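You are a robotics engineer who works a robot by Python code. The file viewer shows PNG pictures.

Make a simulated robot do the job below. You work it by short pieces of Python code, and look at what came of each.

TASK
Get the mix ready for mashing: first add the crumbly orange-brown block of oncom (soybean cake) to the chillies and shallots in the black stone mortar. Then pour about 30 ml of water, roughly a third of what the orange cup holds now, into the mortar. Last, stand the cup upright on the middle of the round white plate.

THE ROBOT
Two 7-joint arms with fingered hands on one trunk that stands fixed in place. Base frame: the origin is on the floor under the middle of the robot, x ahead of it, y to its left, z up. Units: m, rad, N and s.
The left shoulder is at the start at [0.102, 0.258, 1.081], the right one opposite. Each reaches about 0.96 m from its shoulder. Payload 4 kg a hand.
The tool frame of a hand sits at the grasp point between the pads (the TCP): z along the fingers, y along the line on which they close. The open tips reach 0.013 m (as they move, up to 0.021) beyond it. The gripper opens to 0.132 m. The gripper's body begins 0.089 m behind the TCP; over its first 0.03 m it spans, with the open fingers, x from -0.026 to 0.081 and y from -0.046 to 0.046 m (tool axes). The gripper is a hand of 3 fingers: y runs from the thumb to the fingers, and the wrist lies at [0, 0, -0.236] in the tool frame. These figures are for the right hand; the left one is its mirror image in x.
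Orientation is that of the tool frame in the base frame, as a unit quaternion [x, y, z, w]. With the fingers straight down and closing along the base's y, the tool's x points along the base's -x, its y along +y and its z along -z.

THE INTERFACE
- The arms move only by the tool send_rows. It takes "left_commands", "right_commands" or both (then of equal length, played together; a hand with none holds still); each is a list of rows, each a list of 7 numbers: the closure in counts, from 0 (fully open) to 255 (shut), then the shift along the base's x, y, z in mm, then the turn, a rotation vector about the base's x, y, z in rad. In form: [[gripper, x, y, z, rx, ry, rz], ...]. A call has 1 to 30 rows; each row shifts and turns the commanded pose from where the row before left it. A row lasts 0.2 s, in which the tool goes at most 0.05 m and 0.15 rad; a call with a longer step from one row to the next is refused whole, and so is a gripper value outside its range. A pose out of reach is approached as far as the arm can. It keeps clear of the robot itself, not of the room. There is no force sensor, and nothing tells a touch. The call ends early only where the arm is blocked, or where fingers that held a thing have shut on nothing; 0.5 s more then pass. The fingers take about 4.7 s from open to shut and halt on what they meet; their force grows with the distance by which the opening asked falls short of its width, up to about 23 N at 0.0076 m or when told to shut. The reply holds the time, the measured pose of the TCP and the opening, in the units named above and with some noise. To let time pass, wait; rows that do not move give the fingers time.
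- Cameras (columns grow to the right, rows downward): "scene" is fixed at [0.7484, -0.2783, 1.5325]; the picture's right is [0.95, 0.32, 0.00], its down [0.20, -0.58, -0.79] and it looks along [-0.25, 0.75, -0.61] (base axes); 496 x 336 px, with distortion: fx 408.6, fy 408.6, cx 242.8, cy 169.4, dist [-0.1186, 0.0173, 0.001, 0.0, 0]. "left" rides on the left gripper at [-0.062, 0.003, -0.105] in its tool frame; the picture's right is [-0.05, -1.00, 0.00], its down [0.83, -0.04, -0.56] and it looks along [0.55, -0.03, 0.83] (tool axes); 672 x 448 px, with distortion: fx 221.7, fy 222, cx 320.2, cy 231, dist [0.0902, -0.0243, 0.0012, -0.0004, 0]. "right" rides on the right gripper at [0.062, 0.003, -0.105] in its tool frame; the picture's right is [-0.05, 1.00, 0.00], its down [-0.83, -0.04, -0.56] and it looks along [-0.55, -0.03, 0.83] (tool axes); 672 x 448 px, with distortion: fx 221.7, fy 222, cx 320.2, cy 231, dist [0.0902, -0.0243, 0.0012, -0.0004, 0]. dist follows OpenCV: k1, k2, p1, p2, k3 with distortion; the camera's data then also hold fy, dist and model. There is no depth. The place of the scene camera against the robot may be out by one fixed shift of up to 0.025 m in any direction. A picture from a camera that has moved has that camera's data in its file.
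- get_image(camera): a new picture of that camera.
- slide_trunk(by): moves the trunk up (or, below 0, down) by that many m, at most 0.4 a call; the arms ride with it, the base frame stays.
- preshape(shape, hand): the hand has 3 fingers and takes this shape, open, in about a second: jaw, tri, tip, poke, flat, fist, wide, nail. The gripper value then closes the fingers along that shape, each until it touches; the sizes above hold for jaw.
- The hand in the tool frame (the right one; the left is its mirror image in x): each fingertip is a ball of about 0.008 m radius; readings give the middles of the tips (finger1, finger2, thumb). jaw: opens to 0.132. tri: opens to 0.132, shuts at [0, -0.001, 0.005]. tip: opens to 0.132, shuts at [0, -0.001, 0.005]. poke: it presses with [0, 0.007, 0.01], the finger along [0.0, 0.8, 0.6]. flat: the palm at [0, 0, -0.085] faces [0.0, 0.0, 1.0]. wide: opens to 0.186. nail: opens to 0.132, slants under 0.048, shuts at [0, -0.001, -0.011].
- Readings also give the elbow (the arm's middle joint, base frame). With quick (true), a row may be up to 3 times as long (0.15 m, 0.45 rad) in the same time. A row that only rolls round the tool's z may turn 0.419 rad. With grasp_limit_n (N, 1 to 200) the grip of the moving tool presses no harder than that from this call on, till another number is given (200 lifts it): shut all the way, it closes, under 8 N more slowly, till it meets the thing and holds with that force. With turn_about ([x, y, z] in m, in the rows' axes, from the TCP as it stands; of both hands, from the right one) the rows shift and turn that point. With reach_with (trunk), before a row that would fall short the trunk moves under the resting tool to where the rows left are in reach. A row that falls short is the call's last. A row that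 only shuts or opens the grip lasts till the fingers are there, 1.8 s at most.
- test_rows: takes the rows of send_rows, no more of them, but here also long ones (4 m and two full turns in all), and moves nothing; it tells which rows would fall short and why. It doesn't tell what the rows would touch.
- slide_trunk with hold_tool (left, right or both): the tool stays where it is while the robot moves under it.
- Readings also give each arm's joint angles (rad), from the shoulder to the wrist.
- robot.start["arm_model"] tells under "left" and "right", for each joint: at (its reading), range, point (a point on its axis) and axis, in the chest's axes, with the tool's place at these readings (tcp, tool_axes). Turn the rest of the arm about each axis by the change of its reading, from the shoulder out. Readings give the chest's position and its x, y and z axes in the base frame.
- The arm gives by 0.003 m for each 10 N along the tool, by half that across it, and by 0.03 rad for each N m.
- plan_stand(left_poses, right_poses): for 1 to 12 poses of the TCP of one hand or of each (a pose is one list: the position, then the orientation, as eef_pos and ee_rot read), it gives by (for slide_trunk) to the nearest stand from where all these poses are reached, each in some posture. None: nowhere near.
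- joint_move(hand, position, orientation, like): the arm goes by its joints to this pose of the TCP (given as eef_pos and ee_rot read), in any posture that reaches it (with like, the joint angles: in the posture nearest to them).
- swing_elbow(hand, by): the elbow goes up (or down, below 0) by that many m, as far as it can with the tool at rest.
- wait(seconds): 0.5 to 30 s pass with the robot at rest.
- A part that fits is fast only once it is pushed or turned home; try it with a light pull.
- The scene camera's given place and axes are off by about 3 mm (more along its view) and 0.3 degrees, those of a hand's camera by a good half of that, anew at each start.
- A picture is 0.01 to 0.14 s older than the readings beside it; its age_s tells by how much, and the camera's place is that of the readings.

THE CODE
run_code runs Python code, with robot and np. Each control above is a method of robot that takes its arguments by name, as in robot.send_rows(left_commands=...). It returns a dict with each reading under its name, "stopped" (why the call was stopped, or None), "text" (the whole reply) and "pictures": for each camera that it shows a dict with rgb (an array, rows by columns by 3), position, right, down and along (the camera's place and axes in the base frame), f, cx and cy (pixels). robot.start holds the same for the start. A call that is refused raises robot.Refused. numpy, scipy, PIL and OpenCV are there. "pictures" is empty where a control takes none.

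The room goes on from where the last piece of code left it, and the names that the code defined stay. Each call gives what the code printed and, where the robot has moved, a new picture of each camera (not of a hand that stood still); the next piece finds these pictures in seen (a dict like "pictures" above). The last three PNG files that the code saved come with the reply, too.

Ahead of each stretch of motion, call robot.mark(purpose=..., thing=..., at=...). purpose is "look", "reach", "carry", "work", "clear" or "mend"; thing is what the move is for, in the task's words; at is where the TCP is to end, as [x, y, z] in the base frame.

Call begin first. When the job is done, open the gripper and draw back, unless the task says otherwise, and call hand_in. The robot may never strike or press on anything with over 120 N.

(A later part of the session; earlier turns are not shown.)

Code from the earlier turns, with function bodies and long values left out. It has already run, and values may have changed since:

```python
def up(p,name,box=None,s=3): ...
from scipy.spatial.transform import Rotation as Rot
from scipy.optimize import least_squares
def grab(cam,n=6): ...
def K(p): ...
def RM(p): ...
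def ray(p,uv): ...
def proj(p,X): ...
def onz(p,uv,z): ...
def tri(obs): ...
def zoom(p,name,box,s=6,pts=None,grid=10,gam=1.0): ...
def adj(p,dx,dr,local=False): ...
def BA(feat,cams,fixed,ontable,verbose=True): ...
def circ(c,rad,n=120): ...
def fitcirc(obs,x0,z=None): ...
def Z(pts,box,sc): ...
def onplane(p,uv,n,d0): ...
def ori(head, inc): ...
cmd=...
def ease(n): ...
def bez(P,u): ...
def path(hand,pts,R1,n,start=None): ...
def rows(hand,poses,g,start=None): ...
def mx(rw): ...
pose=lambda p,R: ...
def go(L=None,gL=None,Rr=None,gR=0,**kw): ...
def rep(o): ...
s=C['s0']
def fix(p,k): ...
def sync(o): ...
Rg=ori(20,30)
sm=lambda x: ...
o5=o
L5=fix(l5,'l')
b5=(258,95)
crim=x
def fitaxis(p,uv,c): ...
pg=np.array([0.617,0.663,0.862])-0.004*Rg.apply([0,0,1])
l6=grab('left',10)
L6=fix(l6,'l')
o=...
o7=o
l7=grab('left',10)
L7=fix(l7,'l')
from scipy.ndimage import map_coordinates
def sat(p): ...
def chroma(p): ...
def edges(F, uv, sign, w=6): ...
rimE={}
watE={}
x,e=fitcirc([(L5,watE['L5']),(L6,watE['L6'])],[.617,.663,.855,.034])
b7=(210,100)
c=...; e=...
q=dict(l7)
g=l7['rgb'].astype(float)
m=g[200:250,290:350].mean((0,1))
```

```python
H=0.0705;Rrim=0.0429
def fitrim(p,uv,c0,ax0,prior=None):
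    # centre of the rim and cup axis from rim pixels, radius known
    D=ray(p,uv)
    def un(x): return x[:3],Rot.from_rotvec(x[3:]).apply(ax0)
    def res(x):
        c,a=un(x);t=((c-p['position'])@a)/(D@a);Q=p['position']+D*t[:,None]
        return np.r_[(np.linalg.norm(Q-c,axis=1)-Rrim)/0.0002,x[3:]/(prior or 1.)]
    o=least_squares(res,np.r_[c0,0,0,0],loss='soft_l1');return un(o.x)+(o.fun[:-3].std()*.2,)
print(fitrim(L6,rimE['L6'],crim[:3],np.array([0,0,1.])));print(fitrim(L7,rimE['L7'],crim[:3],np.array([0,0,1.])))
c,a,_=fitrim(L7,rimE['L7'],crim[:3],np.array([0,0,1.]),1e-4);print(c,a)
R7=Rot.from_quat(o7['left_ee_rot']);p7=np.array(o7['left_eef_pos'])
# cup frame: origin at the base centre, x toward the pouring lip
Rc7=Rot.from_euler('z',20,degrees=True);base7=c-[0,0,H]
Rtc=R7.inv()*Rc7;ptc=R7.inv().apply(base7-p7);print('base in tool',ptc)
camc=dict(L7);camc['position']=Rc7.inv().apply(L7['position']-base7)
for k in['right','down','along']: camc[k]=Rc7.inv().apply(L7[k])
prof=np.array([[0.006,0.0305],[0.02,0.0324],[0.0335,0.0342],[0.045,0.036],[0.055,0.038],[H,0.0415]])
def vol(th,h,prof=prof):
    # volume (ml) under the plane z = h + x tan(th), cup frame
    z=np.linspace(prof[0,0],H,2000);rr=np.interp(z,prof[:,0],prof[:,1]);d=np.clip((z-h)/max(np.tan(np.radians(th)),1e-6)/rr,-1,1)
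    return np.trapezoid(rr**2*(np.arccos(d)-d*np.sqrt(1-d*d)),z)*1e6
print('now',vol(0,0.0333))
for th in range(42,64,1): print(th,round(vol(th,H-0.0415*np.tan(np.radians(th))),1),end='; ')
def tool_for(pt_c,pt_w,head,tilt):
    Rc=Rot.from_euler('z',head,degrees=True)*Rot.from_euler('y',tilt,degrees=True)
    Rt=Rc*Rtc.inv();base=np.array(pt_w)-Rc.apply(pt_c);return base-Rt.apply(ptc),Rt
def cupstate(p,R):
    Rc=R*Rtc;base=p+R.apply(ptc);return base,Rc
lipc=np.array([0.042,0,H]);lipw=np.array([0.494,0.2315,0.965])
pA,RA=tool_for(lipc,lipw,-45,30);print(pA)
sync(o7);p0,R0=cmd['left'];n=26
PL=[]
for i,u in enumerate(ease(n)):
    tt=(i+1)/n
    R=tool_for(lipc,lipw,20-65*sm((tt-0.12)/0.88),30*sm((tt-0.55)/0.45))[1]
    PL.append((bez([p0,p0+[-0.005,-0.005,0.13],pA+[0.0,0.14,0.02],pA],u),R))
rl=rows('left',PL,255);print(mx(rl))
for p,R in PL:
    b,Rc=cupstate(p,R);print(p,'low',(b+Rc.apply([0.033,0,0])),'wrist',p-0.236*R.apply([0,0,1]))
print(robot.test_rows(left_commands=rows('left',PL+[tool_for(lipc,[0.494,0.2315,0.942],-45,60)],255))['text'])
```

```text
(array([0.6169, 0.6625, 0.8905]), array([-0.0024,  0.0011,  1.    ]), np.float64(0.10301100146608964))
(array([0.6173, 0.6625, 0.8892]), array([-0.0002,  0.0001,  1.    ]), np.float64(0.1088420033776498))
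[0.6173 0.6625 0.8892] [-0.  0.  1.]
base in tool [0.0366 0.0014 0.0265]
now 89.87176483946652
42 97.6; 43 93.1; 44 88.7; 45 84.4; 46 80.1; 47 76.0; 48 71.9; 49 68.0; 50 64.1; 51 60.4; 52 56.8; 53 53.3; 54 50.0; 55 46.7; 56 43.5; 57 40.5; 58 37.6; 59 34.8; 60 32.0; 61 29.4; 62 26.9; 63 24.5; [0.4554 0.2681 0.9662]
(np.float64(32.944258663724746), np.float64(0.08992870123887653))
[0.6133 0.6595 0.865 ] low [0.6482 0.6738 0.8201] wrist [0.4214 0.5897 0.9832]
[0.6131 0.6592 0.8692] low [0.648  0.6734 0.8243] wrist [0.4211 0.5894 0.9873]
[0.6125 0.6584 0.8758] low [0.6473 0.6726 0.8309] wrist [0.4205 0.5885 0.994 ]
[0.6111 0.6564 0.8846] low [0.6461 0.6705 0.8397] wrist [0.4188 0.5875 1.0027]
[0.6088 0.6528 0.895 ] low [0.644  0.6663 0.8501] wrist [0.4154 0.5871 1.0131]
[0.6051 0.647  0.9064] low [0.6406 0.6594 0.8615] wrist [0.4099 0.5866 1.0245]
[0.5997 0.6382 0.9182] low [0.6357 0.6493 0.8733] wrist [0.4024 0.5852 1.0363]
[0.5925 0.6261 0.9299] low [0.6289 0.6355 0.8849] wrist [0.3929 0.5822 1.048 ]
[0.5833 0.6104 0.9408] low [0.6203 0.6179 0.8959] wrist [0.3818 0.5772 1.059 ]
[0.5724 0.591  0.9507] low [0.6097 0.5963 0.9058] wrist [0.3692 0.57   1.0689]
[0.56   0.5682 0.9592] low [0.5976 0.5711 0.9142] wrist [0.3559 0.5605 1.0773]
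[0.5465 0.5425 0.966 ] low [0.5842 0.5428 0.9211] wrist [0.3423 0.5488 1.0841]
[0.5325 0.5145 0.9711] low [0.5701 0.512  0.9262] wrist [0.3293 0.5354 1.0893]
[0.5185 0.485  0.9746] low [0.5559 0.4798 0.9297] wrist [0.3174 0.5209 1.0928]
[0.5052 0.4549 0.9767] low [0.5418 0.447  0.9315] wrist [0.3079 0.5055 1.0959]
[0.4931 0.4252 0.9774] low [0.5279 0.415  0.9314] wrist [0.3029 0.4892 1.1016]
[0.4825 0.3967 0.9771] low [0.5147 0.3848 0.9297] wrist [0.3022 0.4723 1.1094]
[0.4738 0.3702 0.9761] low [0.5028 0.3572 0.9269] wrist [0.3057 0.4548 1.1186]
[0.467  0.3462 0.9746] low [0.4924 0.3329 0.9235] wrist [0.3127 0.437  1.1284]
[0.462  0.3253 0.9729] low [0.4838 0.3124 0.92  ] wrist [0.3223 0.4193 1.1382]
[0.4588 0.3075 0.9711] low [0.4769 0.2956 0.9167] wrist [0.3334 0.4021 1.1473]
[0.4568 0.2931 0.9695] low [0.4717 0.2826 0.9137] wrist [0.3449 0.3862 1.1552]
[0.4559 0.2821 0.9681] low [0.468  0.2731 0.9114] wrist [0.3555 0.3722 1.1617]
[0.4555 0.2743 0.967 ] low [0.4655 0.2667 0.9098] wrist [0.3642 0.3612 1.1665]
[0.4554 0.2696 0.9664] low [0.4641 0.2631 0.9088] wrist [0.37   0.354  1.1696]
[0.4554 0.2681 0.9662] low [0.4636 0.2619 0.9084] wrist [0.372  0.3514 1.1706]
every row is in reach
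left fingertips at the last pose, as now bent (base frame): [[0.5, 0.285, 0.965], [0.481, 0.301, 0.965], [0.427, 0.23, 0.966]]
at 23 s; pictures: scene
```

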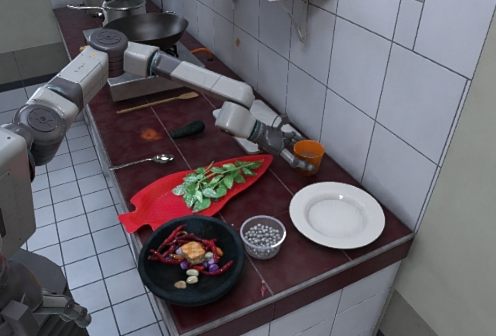

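```python
lipw=np.array([0.494,0.2315,0.970]);pA,RA=tool_for(lipc,lipw,-45,25)
PL=[]
for i,u in enumerate(ease(n)):
    tt=(i+1)/n
    R=tool_for(lipc,lipw,20-65*sm((tt-0.12)/0.88),25*sm((tt-0.6)/0.4))[1]
    PL.append((bez([p0,p0+[-0.005,-0.005,0.13],pA+[0.0,0.14,0.02],pA],u),R))
robot.mark(purpose='carry',thing='orange cup',at=list(map(float,pA)))
o=go(PL,255);rep(o);o8=o
l8=grab('left',6)
zoom(l8,'a.png',(210,100,430,300),5,grid=0,gam=0.7,pts=rimE['L7'])
```

```text
stopped None t 28.4 pos [0.4571, 0.2692, 0.9675] err mm [1.6 1.2 1. ] rot err deg [ 0.12  0.29 -0.06] open 0.0684
tips [[-0.012, 0.041, 0.0049], [0.0116, 0.039, 0.005], [-0.0004, -0.0461, 0.004]] q [1.429, 1.782, -0.949, 2.33, -1.237, 1.065, -1.799] elbow [0.0663, 0.5965, 1.1162] chest [0.0675, 0.0022, 1.0909]
at 29 s; pictures: scene, left, a.png
```

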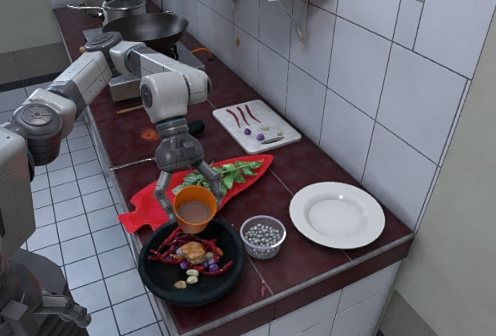

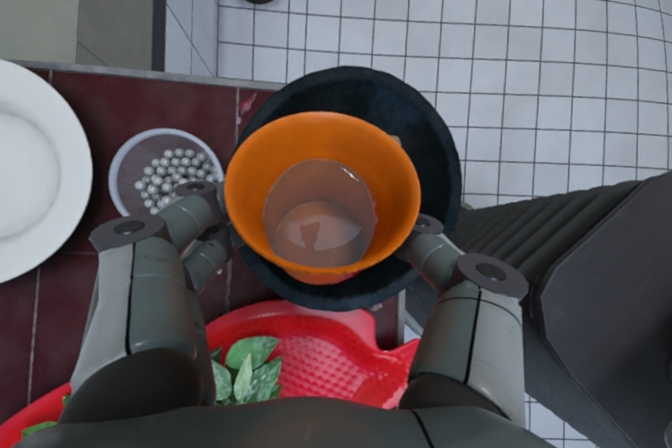

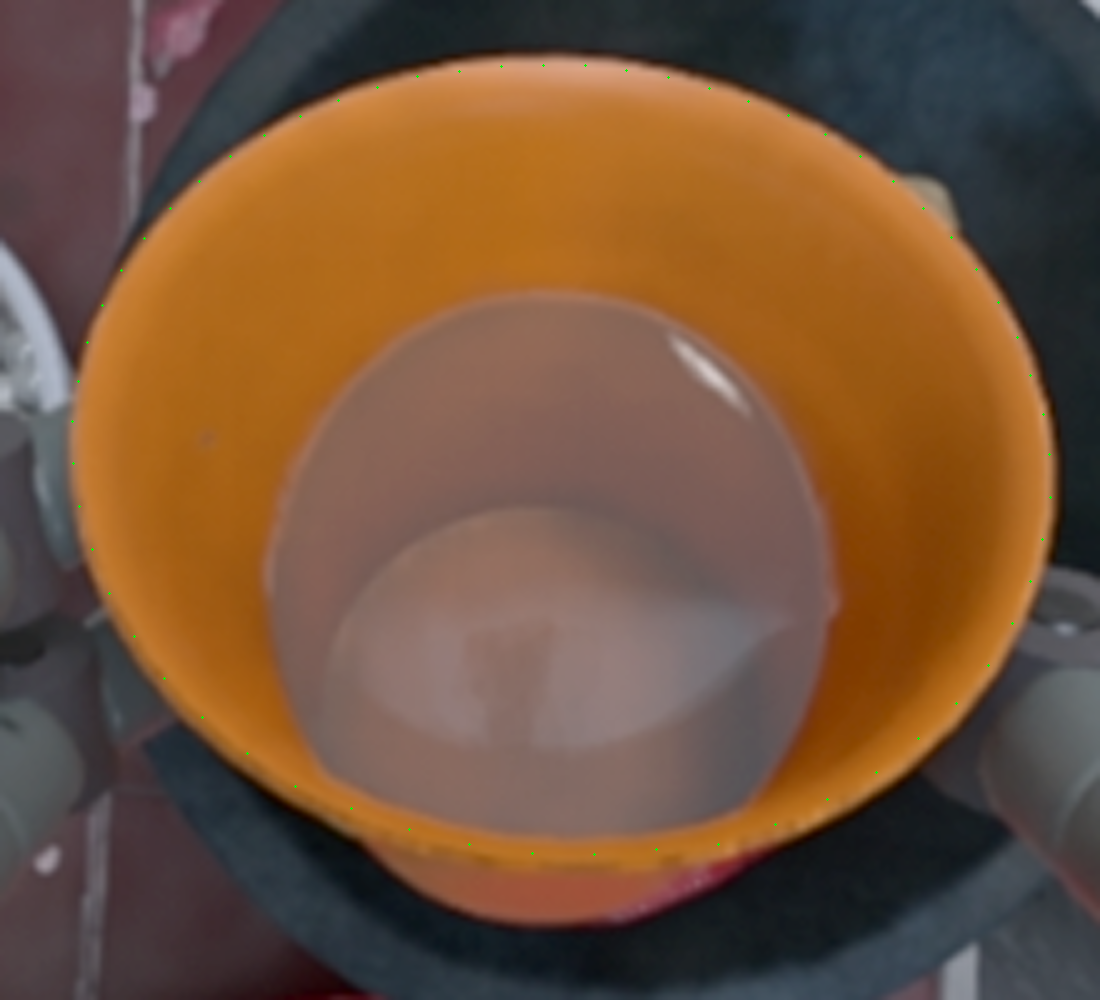

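```python
def circ3(c,a,rad,n=60):
    a=a/np.linalg.norm(a);u=np.cross([0,1,0],a);u/=np.linalg.norm(u);v=np.cross(a,u);t=np.linspace(0,2*np.pi,n,endpoint=False)
    return c+rad*(np.cos(t)[:,None]*u+np.sin(t)[:,None]*v)
def incam(l):
    q=dict(camc);q['rgb']=l['rgb'];return q
def cupfit(l,c=np.array([0,0,H]),a=np.array([0,0,1.])):
    q=incam(l)
    for w in(6,3):
        e,st=edges(chroma(q),proj(q,circ3(c,a,Rrim,90)),-1,w);c,a,sd=fitrim(q,e,c,a)
    return c,a,sd,e
c8,a8,sd,e8=cupfit(l8);print(c8,np.degrees(a8[:2]),sd,'base',c8-H*a8)
print(cupfit(l7)[:3])
for oo,(c,a) in((o7,cupfit(l7)[:2]),(o8,(c8,a8))):
    T=Rtc.inv().apply(np.array(oo['left_fingertips'])-ptc);h=(T-c)@a;rad=T-c-h[:,None]*a;print(T,h+H,rad,np.linalg.norm(rad,axis=1))
q=incam(l8)
zoom(l8,'a.png',(170,100,470,310),4,grid=0,gam=0.7,pts=np.r_[proj(q,circ3(c8,a8,Rrim,90)),proj(q,circ3(c8-H*a8,a8,0.0328,90))])
s8=grab('scene',8);L8=fix(l8,'l')
b,Rc=cupstate(np.array(o8['left_eef_pos']),Rot.from_quat(o8['left_ee_rot']))
zoom(s8,'b.png',(140,140,260,290),8,grid=0,gam=0.7,pts=proj(s,b+Rc.apply(circ3(c8,a8,Rrim,40))))
print(cupfit(grab('left',3))[:3])
```

```text
[-0.0012 -0.0002  0.0708] [-1.8279 -0.0178] 0.16802452737880486 base [ 0.0011 -0.0002  0.0003]
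(array([ 0.    , -0.    ,  0.0705]), array([-0.0009,  0.0004,  1.    ]), np.float64(0.1174749752689282))
[[ 0.0055  0.042   0.0533]
 [-0.0068  0.0398  0.0315]
 [-0.0013 -0.0501  0.0428]] [0.0533 0.0316 0.0428] [[ 0.0055  0.042  -0.    ]
 [-0.0069  0.0398 -0.    ]
 [-0.0013 -0.0501  0.    ]] [0.0423 0.0404 0.0501]
[[ 0.0056  0.0396  0.0529]
 [-0.0061  0.0376  0.0324]
 [-0.001  -0.0475  0.0432]] [0.0524 0.0323 0.0429] [[ 0.0062  0.0398  0.0002]
 [-0.0062  0.0378 -0.0002]
 [-0.0007 -0.0473 -0.    ]] [0.0402 0.0383 0.0473]
(array([-0.0012, -0.0002,  0.0708]), array([-0.0324,  0.0001,  0.9995]), np.float64(0.1703981680402646))
at 29 s; pictures: a.png, b.png
```

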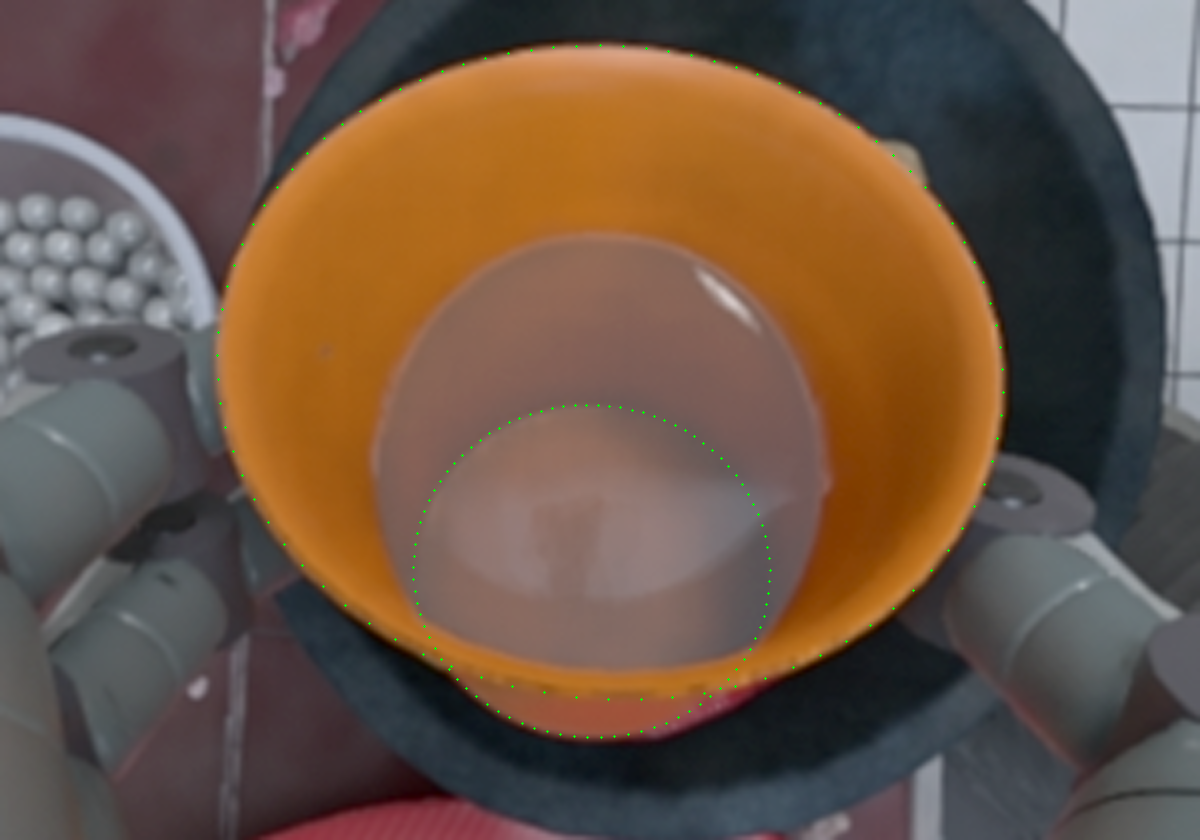

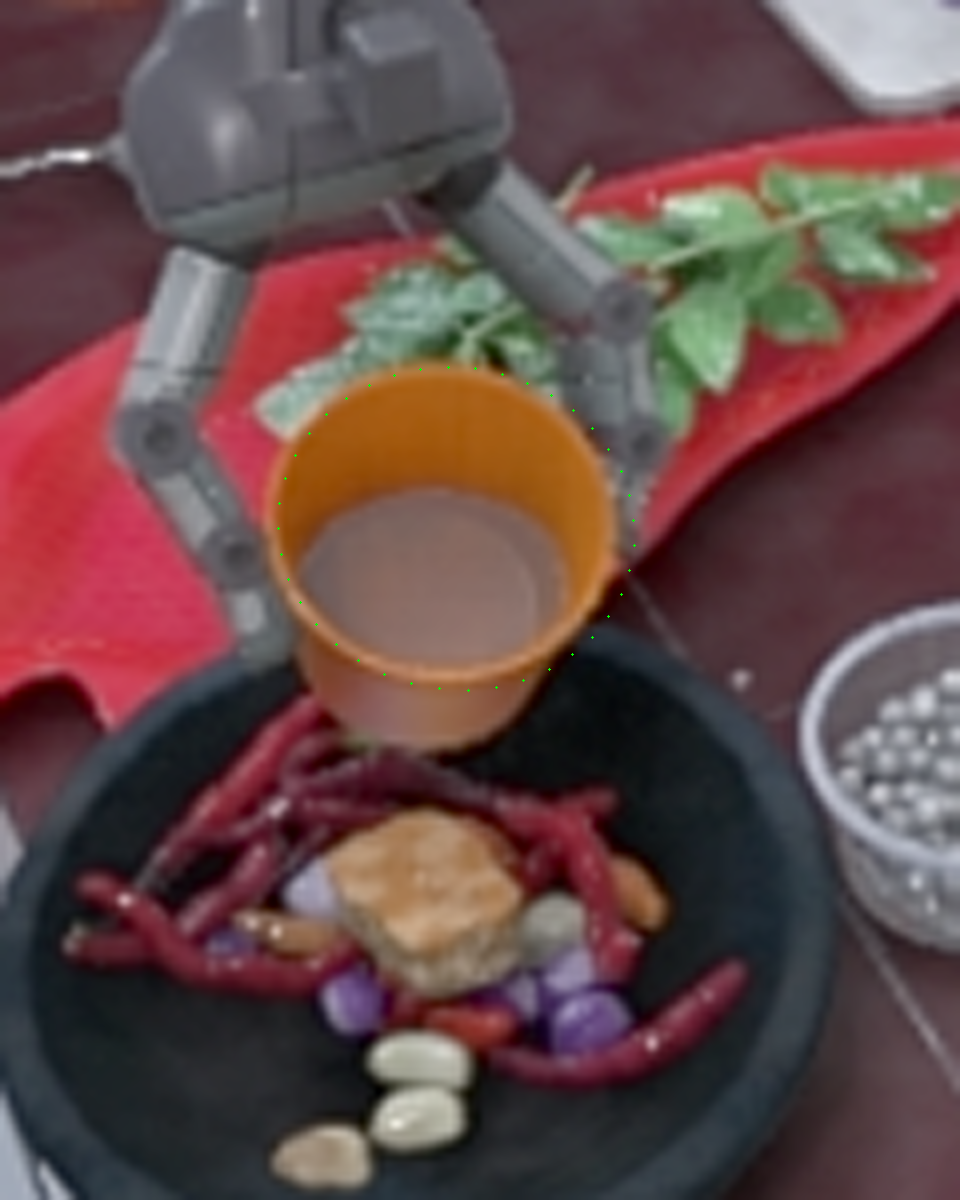

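```python
def state(o,l):
    c,a,sd,e=cupfit(l,c8,a8)
    b,Rc=cupstate(np.array(o['left_eef_pos']),Rot.from_quat(o['left_ee_rot']))
    Rcam=Rot.from_matrix(RM(fix(l,'l'))@RM(camc).T)   # same rotation from the finer camera axes
    aw=Rcam.apply(a);upc=Rcam.inv().apply([0,0,1.])
    return dict(c=c,a=a,up=upc,tilt=np.degrees(np.arccos(aw[2])),head=np.degrees(np.arctan2(aw[1],aw[0])),b=b,Rc=Rcam,l=l,sd=sd)
def frame(st):
    a=st['a'];x=-(st['up']-(st['up']@a)*a)
    x=x/np.linalg.norm(x) if np.linalg.norm(x)>1e-6 else np.array([1.,0,0]);return st['c']-H*a,np.array([x,np.cross(a,x),a]).T
def waterline(st,h,prof,n=120):
    O,M=frame(st);t=np.tan(np.radians(st['tilt']));ph=np.linspace(0,2*np.pi,n,endpoint=False);z=np.full(n,h)
    for i in range(30): rr=np.interp(z,prof[:,0],prof[:,1]);z=h+rr*np.cos(ph)*t
    Q=np.c_[rr*np.cos(ph),rr*np.sin(ph),z];return Q@M.T+O,Q
def waterfit(st,h0,prof,show=None,w=8):
    q=incam(st['l']);O,M=frame(st);h=h0;t=np.tan(np.radians(st['tilt']))
    for ww in(w,4):
        W,Q=waterline(st,h,prof);uv=proj(q,W);e,g=edges(chroma(q),uv,1,ww)
        D=ray(q,e)@M;c0=(q['position']-O)@M
        top=c0+D*((H-c0[2])/D[:,2])[:,None];vis=((np.hypot(top[:,0],top[:,1])<0.037)|(top[:,0]>0))&(Q[:,2]>0.008)&(Q[:,2]<H-0.004)
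        D=D[vis]
        def pts(h): k=(h+c0[0]*t-c0[2])/(D[:,2]-D[:,0]*t);return c0+D*k[:,None]
        def res(x): X=pts(x[0]);return (np.hypot(X[:,0],X[:,1])-np.interp(X[:,2],prof[:,0],prof[:,1]))*3e3
        h=least_squares(res,[h],loss='soft_l1').x[0]
    X=pts(h)
    if show: zoom(st['l'],show,(190,60,450,300),4,grid=0,gam=0.7,pts=proj(q,waterline(st,h,prof)[0]))
    return h,vol(st['tilt'],h,prof),np.c_[X[:,2]*1e3,np.hypot(X[:,0],X[:,1])*1e3,res([h])/3]
st8=state(o8,l8);h,V,T=waterfit(st8,0.033,prof);print(st8['tilt'],st8['head'],h,V,T[::5].round(1))
def tiltpath(t0,t1,w0,w1,n,head=-45):
    return [tool_for(lipc,np.array(w0)*(1-u)+np.array(w1)*u,head,t0+(t1-t0)*u) for u in ease(n)]
w1=np.array([0.494,0.2315,0.951])
PL=tiltpath(25,42,lipw,w1,8)
robot.mark(purpose='work',thing='water from the orange cup into the mortar',at=list(map(float,PL[-1][0])))
o=go(PL,255);rep(o);o9=o
l9=grab('left',6);st9=state(o9,l9);h,V,T=waterfit(st9,0.031,prof,'a.png',14);print(st9['tilt'],st9['head'],np.degrees(st9['a']),h,V,T[::4].round(1))
```

```text
23.282182063492485 -44.96310077106314 0.02983402955605063 78.8456895024794 [[45.1 35.5 -0.5]
 [44.6 35.5 -0.4]
 [43.1 35.5 -0.2]
 [40.6 35.3 -0. ]
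 [37.3 34.9  0.1]
 [33.7 35.1  0.9]
 [29.8 34.7  1. ]
 [26.  34.1  0.9]
 [25.3 33.9  0.8]
 [29.  34.4  0.8]
 [32.9 35.   0.9]
 [36.7 35.1  0.4]
 [40.  35.3  0.1]
 [42.5 35.2 -0.4]
 [44.4 35.6 -0.3]
 [45.1 35.5 -0.5]]
stopped None t 31.0 pos [0.4556, 0.2684, 0.9639] err mm [-0.8  1.3  0.7] rot err deg [ 0.13  0.34 -0.21] open 0.0684
tips [[-0.012, 0.041, 0.0049], [0.0116, 0.039, 0.005], [-0.0004, -0.0461, 0.004]] q [1.463, 1.429, -0.834, 2.208, -1.403, 1.573, -1.574] elbow [0.1762, 0.5913, 1.0725] chest [0.0678, 0.002, 1.0909]
40.65460900170194 -45.11343792710024 [-1.6603  0.006  57.2717] 0.027137207968694496 74.44485113230122 [[60.2 38.5 -0.7]
 [59.6 38.7 -0.4]
 [57.  38.1 -0.4]
 [53.3 37.7  0. ]
 [48.1 36.3 -0.3]
 [42.4 35.9  0.3]
 [36.4 35.9  1.2]
 [30.  35.4  1.6]
 [24.  34.2  1.2]
 [16.8 33.5  1.5]
 [22.4 34.2  1.5]
 [28.5 35.1  1.5]
 [34.8 35.4  1. ]
 [41.  36.   0.6]
 [46.8 36.4  0.1]
 [52.2 37.8  0.4]
 [56.3 38.1 -0.2]
 [59.  38.3 -0.6]
 [60.2 38.6 -0.6]]
at 31 s; pictures: scene, left, a.png
```

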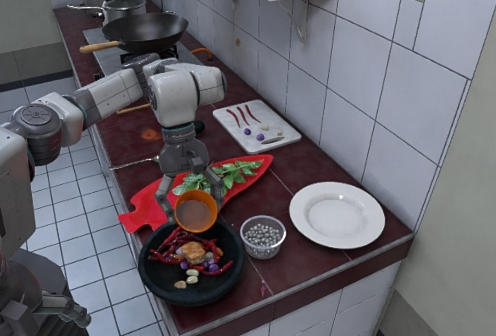

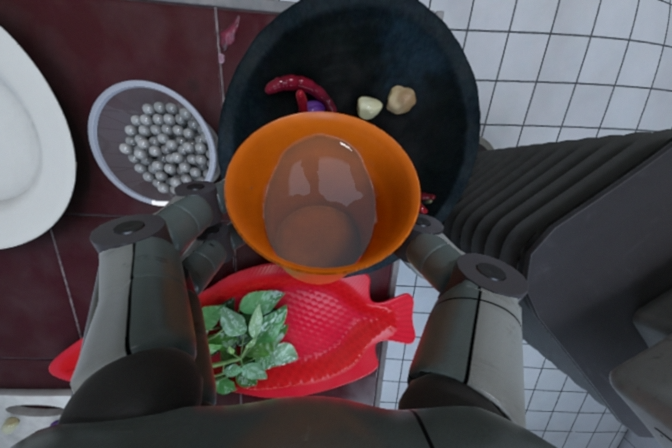

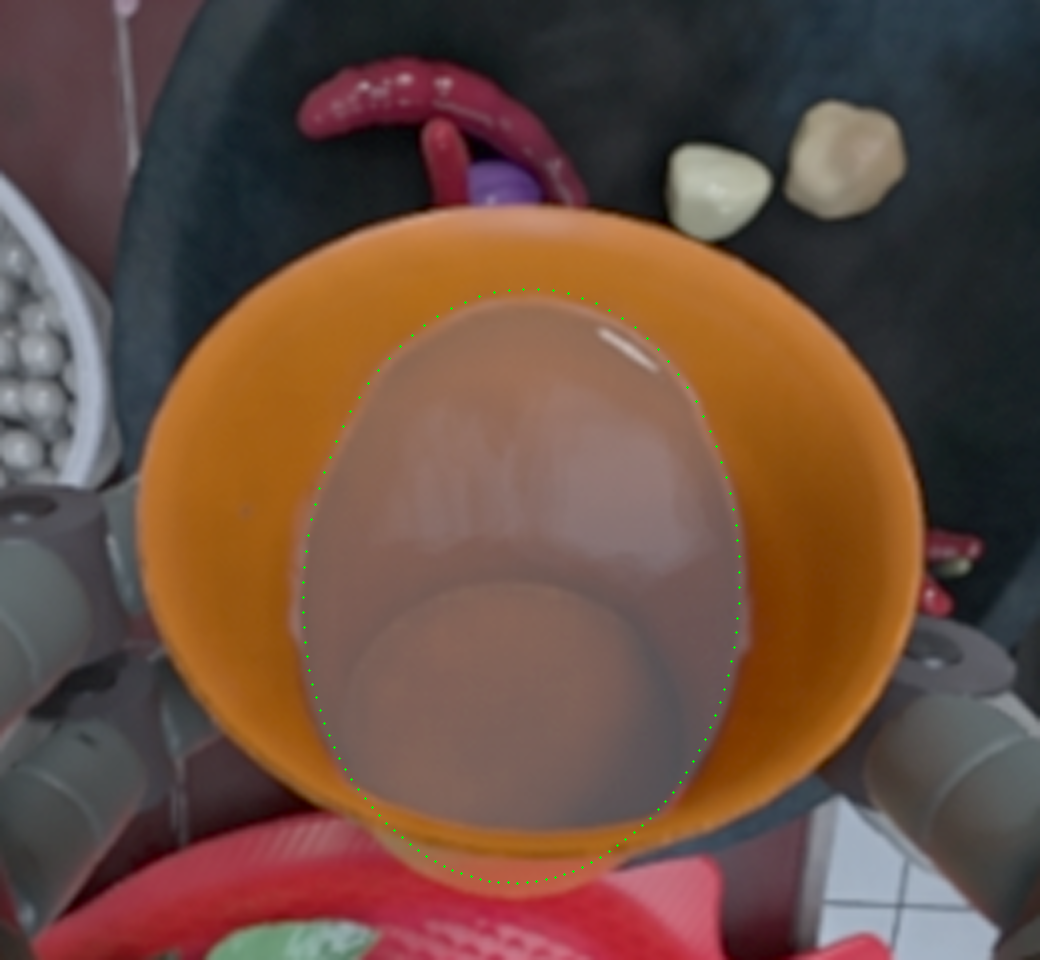

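```python
s9=grab('scene',12);r9=grab('right',6);l9b=grab('left',8)
zoom(s9,'a.png',(160,175,235,250),13,grid=5,gam=0.8)
zoom(r9,'b.png',(500,0,672,260),4,grid=20,gam=0.7)
zoom(l9b,'c.png',(210,100,430,300),5,grid=0,gam=0.8)
st9b=state(o9,l9b);print(waterfit(st9b,0.028,prof)[:2])
st7=state(o7,l7);print(st7['tilt'],waterfit(st7,0.033,prof)[:2])
```

```text
(np.float64(0.027155029434223127), np.float64(74.51390588556315))
0.07381487694836619 (np.float64(0.03332965675848472), np.float64(89.9319599800653))
at 32 s; pictures: a.png, b.png, c.png
```

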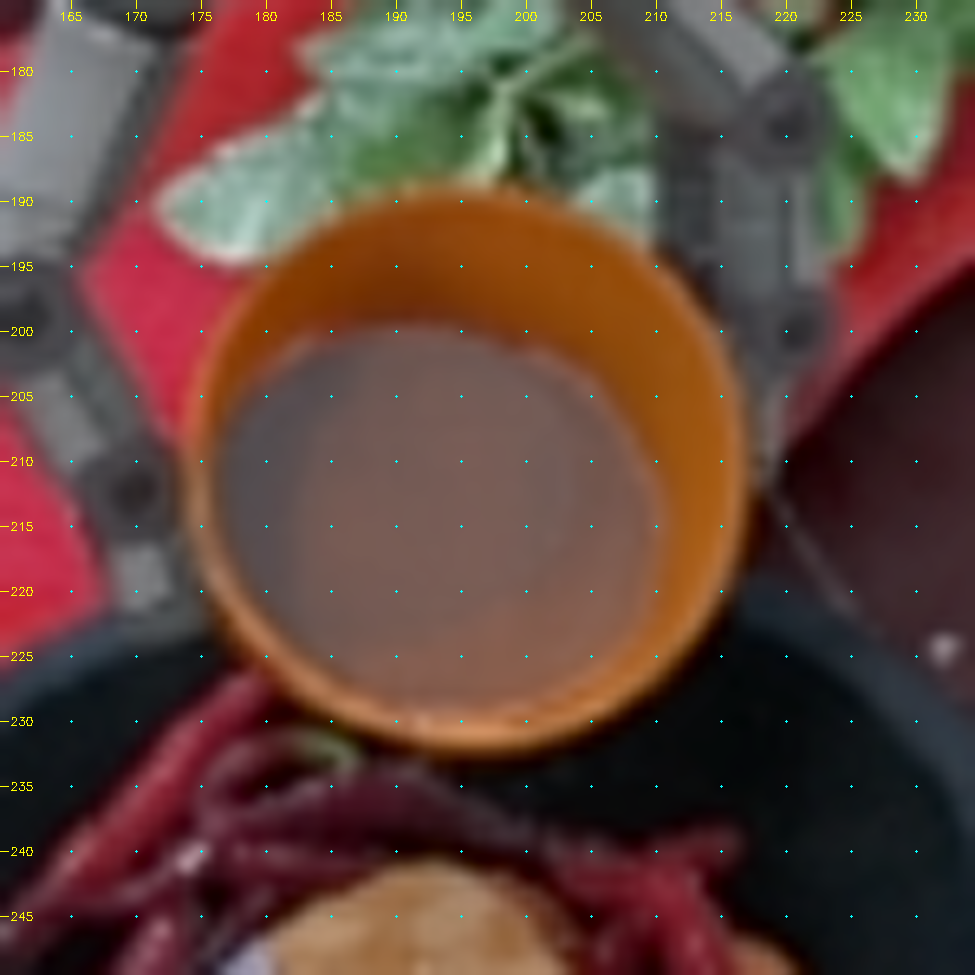

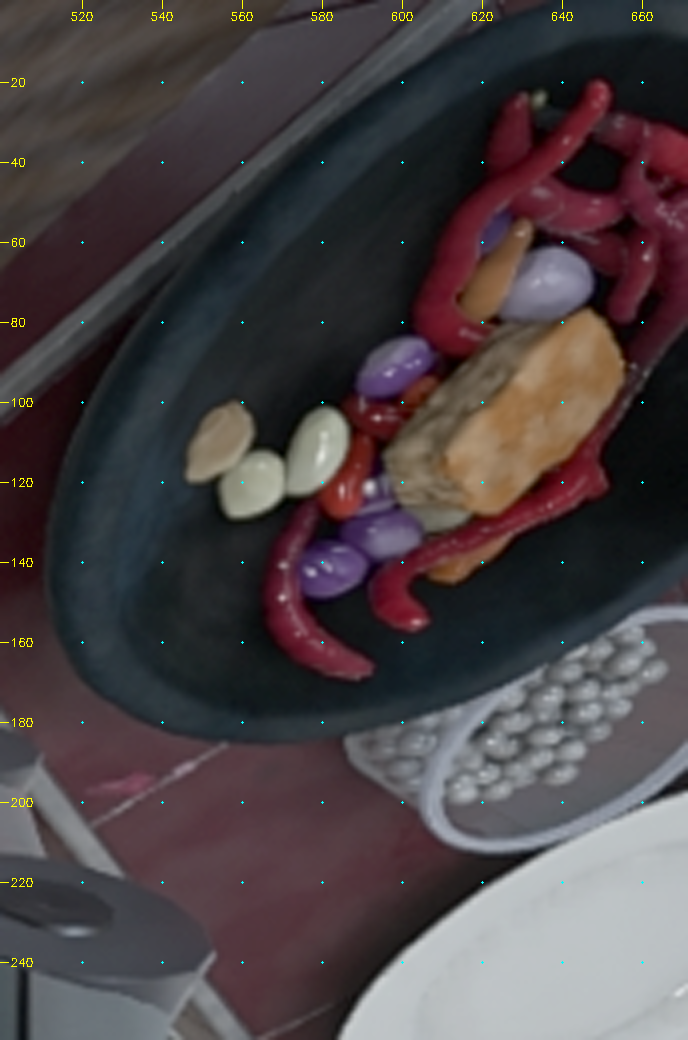

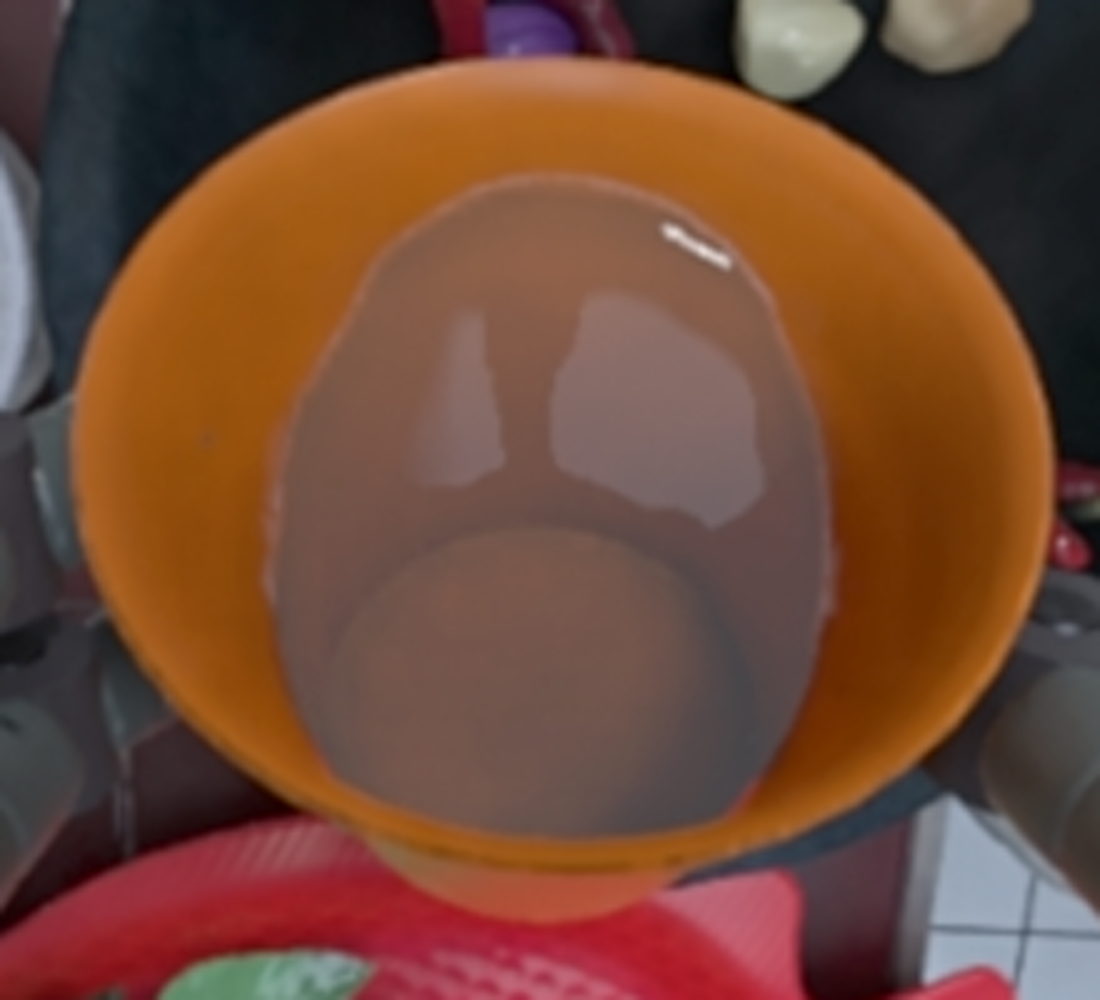

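```python
def scene_in_cup(st,simg):
    # scene camera in the cup's nominal frame, shifted so that the rim fits
    q=fix(simg,'s');Rc=st['Rc'];q['position']=Rc.inv().apply(q['position']-st['b'])
    for k in['right','down','along']: q[k]=Rc.inv().apply(q[k])
    return q
q9=scene_in_cup(st9b,s9);bb=(160,175)
rimS=Z([(186,490),(215,340),(310,228),(465,178),(610,225),(715,335),(752,470),(715,615),(620,718),(480,756),(330,722),(225,625)],bb,13)
def fitshift(q,st,uv):
    def mk(x): return adj(q,x,np.zeros(3),True)
    def res(x):
        p=mk(x);D=ray(p,uv);t=((st['c']-p['position'])@st['a'])/(D@st['a']);return np.r_[(np.linalg.norm(p['position']+D*t[:,None]-st['c'],axis=1)-Rrim)/5e-4,x/0.004]
    o=least_squares(res,np.zeros(3));print(o.x,o.fun[:-3].round(1));return mk(o.x)
q9=fitshift(q9,st9b,rimS)
watS=Z([(215,440),(245,375),(310,335),(410,320),(520,345),(605,400),(655,470),(668,540),(650,610),(595,672),(510,705)],bb,13)
def backp(q,uv,st,h,tilt=None):
    O,M=frame(st);t=np.tan(np.radians(st['tilt'] if tilt is None else tilt));D=ray(q,uv)@M;c0=(q['position']-O)@M
    k=(h+c0[0]*t-c0[2])/(D[:,2]-D[:,0]*t);return c0+D*k[:,None]
for h in(0.027,0.029,0.031):
    X=backp(q9,watS,st9b,h);print(h,np.c_[np.degrees(np.arctan2(X[:,1],X[:,0])),X[:,2]*1e3,np.hypot(X[:,0],X[:,1])*1e3].round(1).T)
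def wedges(st,h,w=6):
    q=incam(st['l']);O,M=frame(st);W,Q=waterline(st,h,prof);e,g=edges(chroma(q),proj(q,W),1,w)
    D=ray(q,e)@M;c0=(q['position']-O)@M;top=c0+D*((H-c0[2])/D[:,2])[:,None]
    tc=top@M.T+O
    vis=((np.hypot(top[:,0],top[:,1])<0.037)|(tc[:,0]>0))&(Q[:,2]>0.008);return e[vis]
E7=wedges(st7,0.0333);E8=wedges(st8,0.0298);E9=wedges(st9b,0.0272)
for st,E,hs in((st7,E7,(0.030,0.0333)),(st8,E8,(0.030,0.032)),(st9b,E9,(0.027,0.029,0.031))):
    for h in hs:
        X=backp(camc,E,st,h)[::7];print(round(st['tilt']),h);print(np.c_[X[:,2]*1e3,np.hypot(X[:,0],X[:,1])*1e3].round(1).T)
    def res(x): X=backp(camc,E,st,x[0],x[1]);return (np.hypot(X[:,0],X[:,1])-np.interp(X[:,2],prof[:,0],prof[:,1]))*3e3
    oo=least_squares(res,[0.03,st['tilt']]);print('free tilt',oo.x,oo.fun.std()/3,vol(max(oo.x[1],0),oo.x[0]))
```

```text
[ 0.0027 -0.0001  0.0007] [-0.9 -1.2 -0.1  1.6 -0.1 -0.4 -0.2 -0.5  0.5 -0.4  0.7  1.2]
0.027 [[-132.4 -154.9 -176.8  156.2  127.6  102.3   80.1   60.7   40.4   17.9
    -5.1]
 [   8.2    0.2   -2.6   -0.2    8.6   20.4   32.4   42.4   50.7   56.2
    56.7]
 [  32.4   34.4   34.6   34.6   35.1   36.    36.7   36.6   36.3   35.8
    34.7]]
0.029 [[-131.6 -154.1 -176.1  156.8  127.8  102.2   79.7   60.1   39.7   17.1
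    -5.8]
 [  10.4    2.4   -0.4    2.    10.8   22.6   34.5   44.5   52.8   58.3
    58.8]
 [  32.5   34.4   34.3   34.2   34.5   35.5   36.2   36.2   36.    35.7
    34.9]]
0.031 [[-130.9 -153.3 -175.3  157.4  128.1  102.1   79.4   59.5   38.9   16.3
    -6.5]
 [  12.6    4.6    1.8    4.2   13.    24.7   36.7   46.6   54.9   60.4
    60.9]
 [  32.7   34.3   34.1   33.8   34.    34.9   35.7   35.8   35.8   35.6
    35. ]]
0 0.03
[[30.  30.  30.  30.  30.  30.  30.  30.  30.  30.  30. ]
 [34.5 34.8 35.4 35.8 36.4 37.  37.2 36.9 36.6 36.1 35.4]]
0 0.0333
[[33.3 33.3 33.3 33.3 33.3 33.3 33.3 33.3 33.3 33.3 33.3]
 [34.2 33.9 33.8 33.6 33.8 34.2 34.4 34.4 34.5 34.7 34.6]]
free tilt [0.0338 1.2144] 0.3140889441165198 91.68540456952456
23 0.03
[[45.2 44.2 41.2 36.8 31.5 26.2 26.9 32.3 37.5 41.8 44.5]
 [35.4 35.5 35.1 34.9 35.1 34.1 34.  34.7 35.2 35.2 35.5]]
23 0.032
[[46.7 45.7 42.7 38.3 33.1 27.9 28.6 33.9 39.1 43.3 46. ]
 [34.1 34.2 34.1 34.1 34.6 33.9 33.7 34.1 34.2 34.1 34.2]]
free tilt [ 0.0324 18.6269] 0.18177428803134524 87.47591124582914
41 0.027
[[60.1 57.8 50.7 41.  30.  19.5 25.4 36.3 46.7 55.5 59.7]
 [38.5 38.3 36.8 36.4 35.4 34.  34.3 35.6 36.5 38.2 38.5]]
41 0.029
[[61.1 58.9 51.8 42.2 31.4 21.  26.8 37.6 47.9 56.5 60.7]
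 [37.4 37.3 35.9 35.7 35.  33.8 33.9 35.  35.6 37.2 37.4]]
41 0.031
[[62.2 59.9 52.9 43.5 32.7 22.4 28.2 38.9 49.1 57.6 61.8]
 [36.3 36.2 35.  35.  34.6 33.7 33.6 34.3 34.7 36.1 36.2]]
free tilt [ 0.0313 35.7962] 0.39227398530191654 87.47967933373889
at 32 s; pictures: none, as the robot has not moved
```

```python
def onwall(q,uv,st,prof):
    O,M=frame(st);D=np.atleast_2d(ray(q,uv))@M;c0=(q['position']-O)@M;out=[]
    for d in D:
        z=np.linspace(H,prof[0,0],700);X=c0+d*((z-c0[2])/d[2])[:,None];f=np.hypot(X[:,0],X[:,1])-np.interp(z,prof[:,0],prof[:,1])
        i=np.argmax(f>0) if (f>0).any() else -1;out.append(X[i])
    return np.array(out)
print((onwall(q9,watS,st9b,prof)*1e3).round(1).T)
print((onwall(camc,E9[::5],st9b,prof)*1e3).round(1).T)
q8=scene_in_cup(st8,s8);b8=(140,140)
zoom(s8,'a.png',(160,170,235,245),13,grid=5,gam=0.8)
def enh(p,box,name,k=6,sc=5,ref=(200,250,290,350)):
    q=dict(p);g=p['rgb'].astype(float);m=g[ref[0]:ref[1],ref[2]:ref[3]].mean((0,1));q['rgb']=np.clip((g-m)*k+128,0,255).astype(np.uint8);zoom(q,name,box,sc,grid=0)
enh(l9b,(230,110,410,295),'b.png',3,6)
enh(s9,(160,175,235,250),'c.png',5,13,(205,225,185,205))
print(onwall(camc,[(251,187.2)],st9b,prof))
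```

```text
[[-19.1 -27.3 -31.8 -29.9 -20.3  -6.9   6.8  18.1  27.5  33.7  33.6]
 [-28.7 -21.1  -6.6  10.6  25.2  33.   34.4  31.2  24.2  13.3   2.6]
 [ 35.1  35.1  20.6  15.1  19.6  29.3  39.   45.1  48.   46.   30. ]]
[[ 39.1  37.7  33.1  26.5  17.3   7.2  -2.3 -11.8  -7.4   1.4  11.9  21.1
   29.   35.2  38.5]
 [ -0.    9.8  18.9  25.5  31.3  34.1  33.8  31.2 -32.5 -34.3 -33.  -29.4
  -23.8 -15.3  -5.9]
 [ 59.6  58.9  55.3  48.6  43.5  37.7  31.2  26.9  26.9  33.9  38.9  45.7
   52.6  56.8  59.2]]
[[0.0058 0.0372 0.053 ]]
at 32 s; pictures: a.png, b.png, c.png
```

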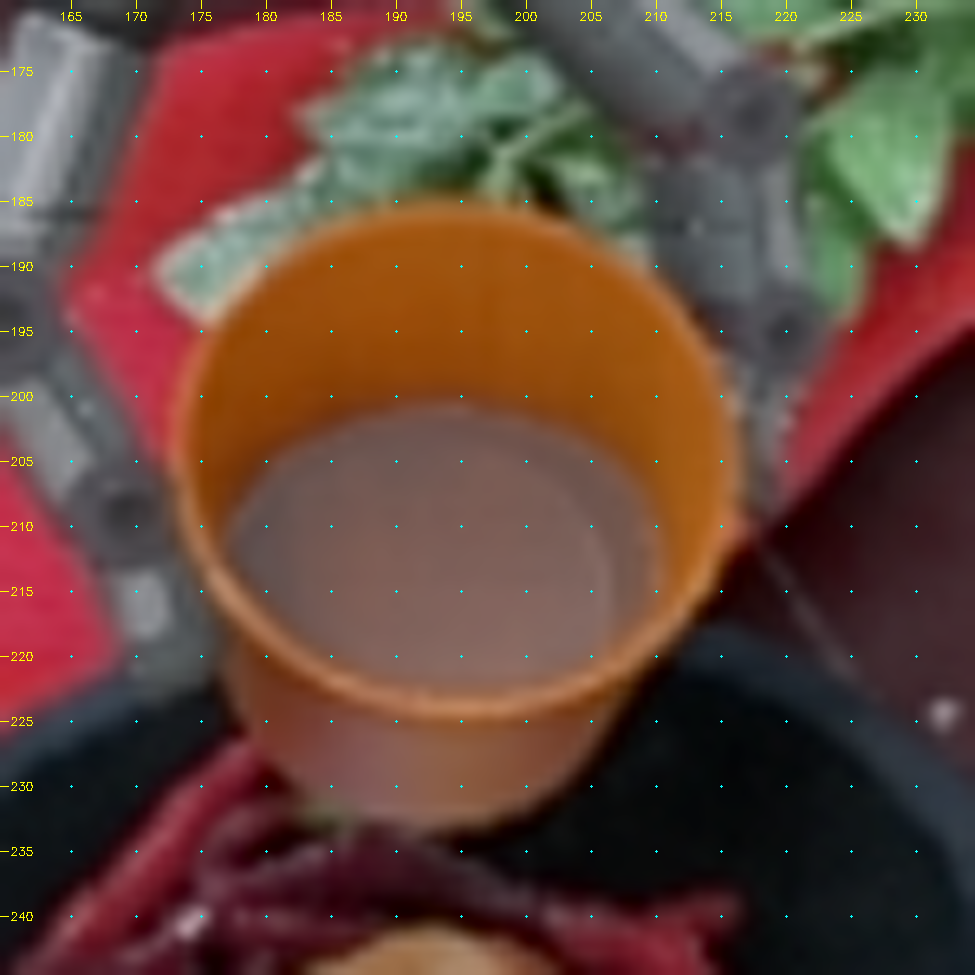

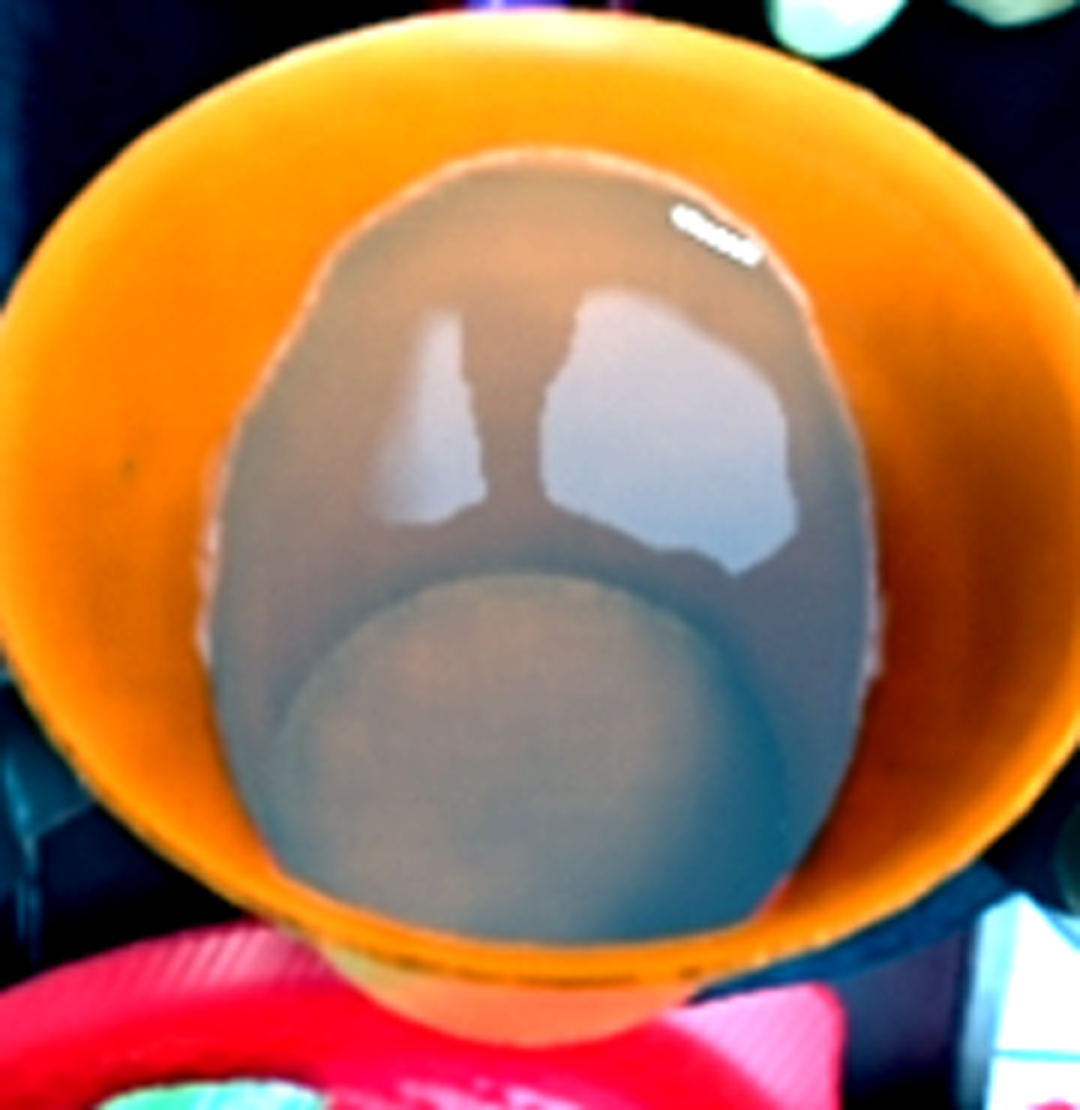

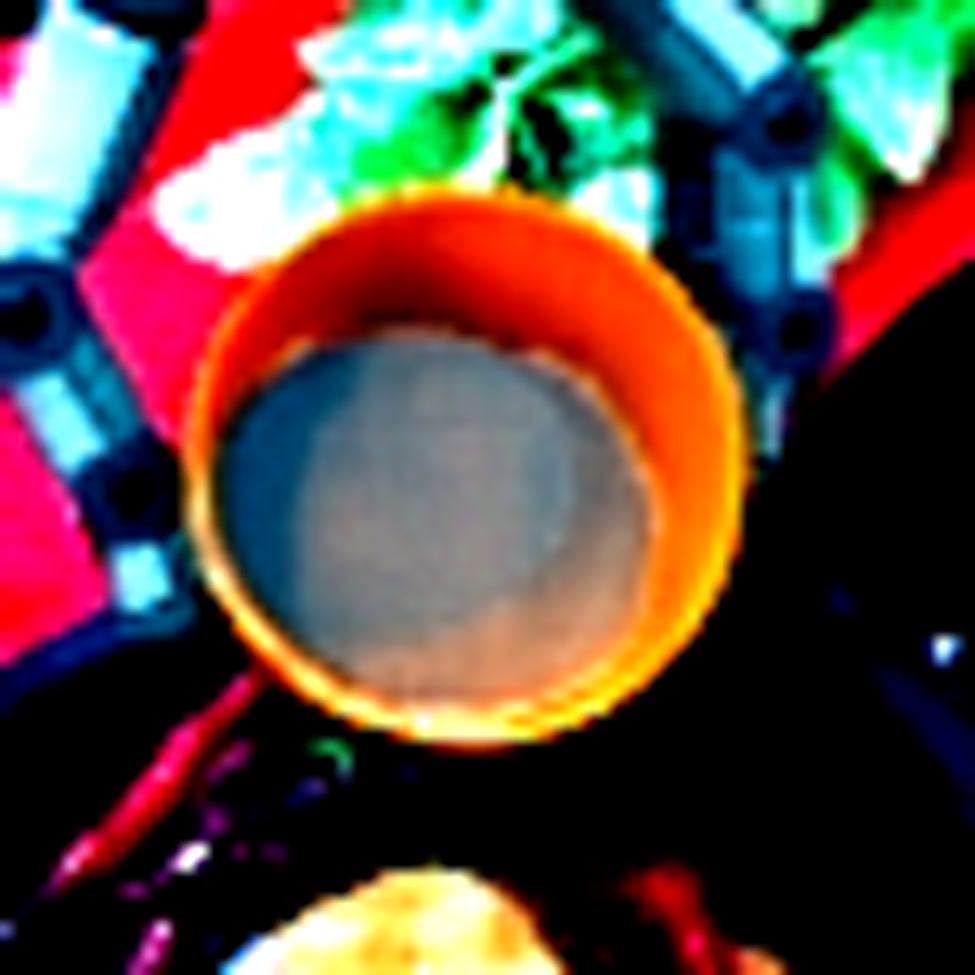

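```python
w2=np.array([0.494,0.2315,0.941])
PL=tiltpath(42,55.3,w1,w2,10)
o=go(PL,255);rep(o);o10=o
seq10=[robot.get_image(camera='left')['pictures']['left'] for i in range(3)]
r10=grab('right',1);s10=grab('scene',1)
for i,ll in enumerate(seq10):
    st=state(o10,ll);h,V,T=waterfit(st,H-0.0415*np.tan(np.radians(st['tilt'])),prof,None,12);print(st['tilt'],h,V,'head mm',(h-(H-0.0415*np.tan(np.radians(st['tilt']))))*np.cos(np.radians(st['tilt']))*1e3)
zoom(seq10[0],'a.png',(210,60,430,300),4,grid=0,gam=0.8)
zoom(r10,'b.png',(500,0,672,260),4,grid=0,gam=0.7)
zoom(s10,'c.png',(130,170,260,315),7,grid=0,gam=0.7)
```

```text
stopped None t 34.1 pos [0.4594, 0.265, 0.9667] err mm [0.1 0.9 1.9] rot err deg [ 0.19 -0.01 -0.16] open 0.0684
tips [[-0.012, 0.041, 0.0049], [0.0116, 0.039, 0.005], [-0.0004, -0.0461, 0.004]] q [1.559, 1.183, -0.895, 2.091, -1.48, 1.894, -1.475] elbow [0.2487, 0.5618, 1.0562] chest [0.068, 0.0019, 1.0909]
53.9641664378612 0.019290097419623956 65.49851461755289 head mm 3.432612623830383
53.910588205651294 0.01917023750838002 65.07282894935963 head mm 3.300454025831822
53.89220617472393 0.019115586582891905 64.88933557433958 head mm 3.2470972162316873
at 34 s; pictures: scene, left, a.png, b.png, c.png
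```

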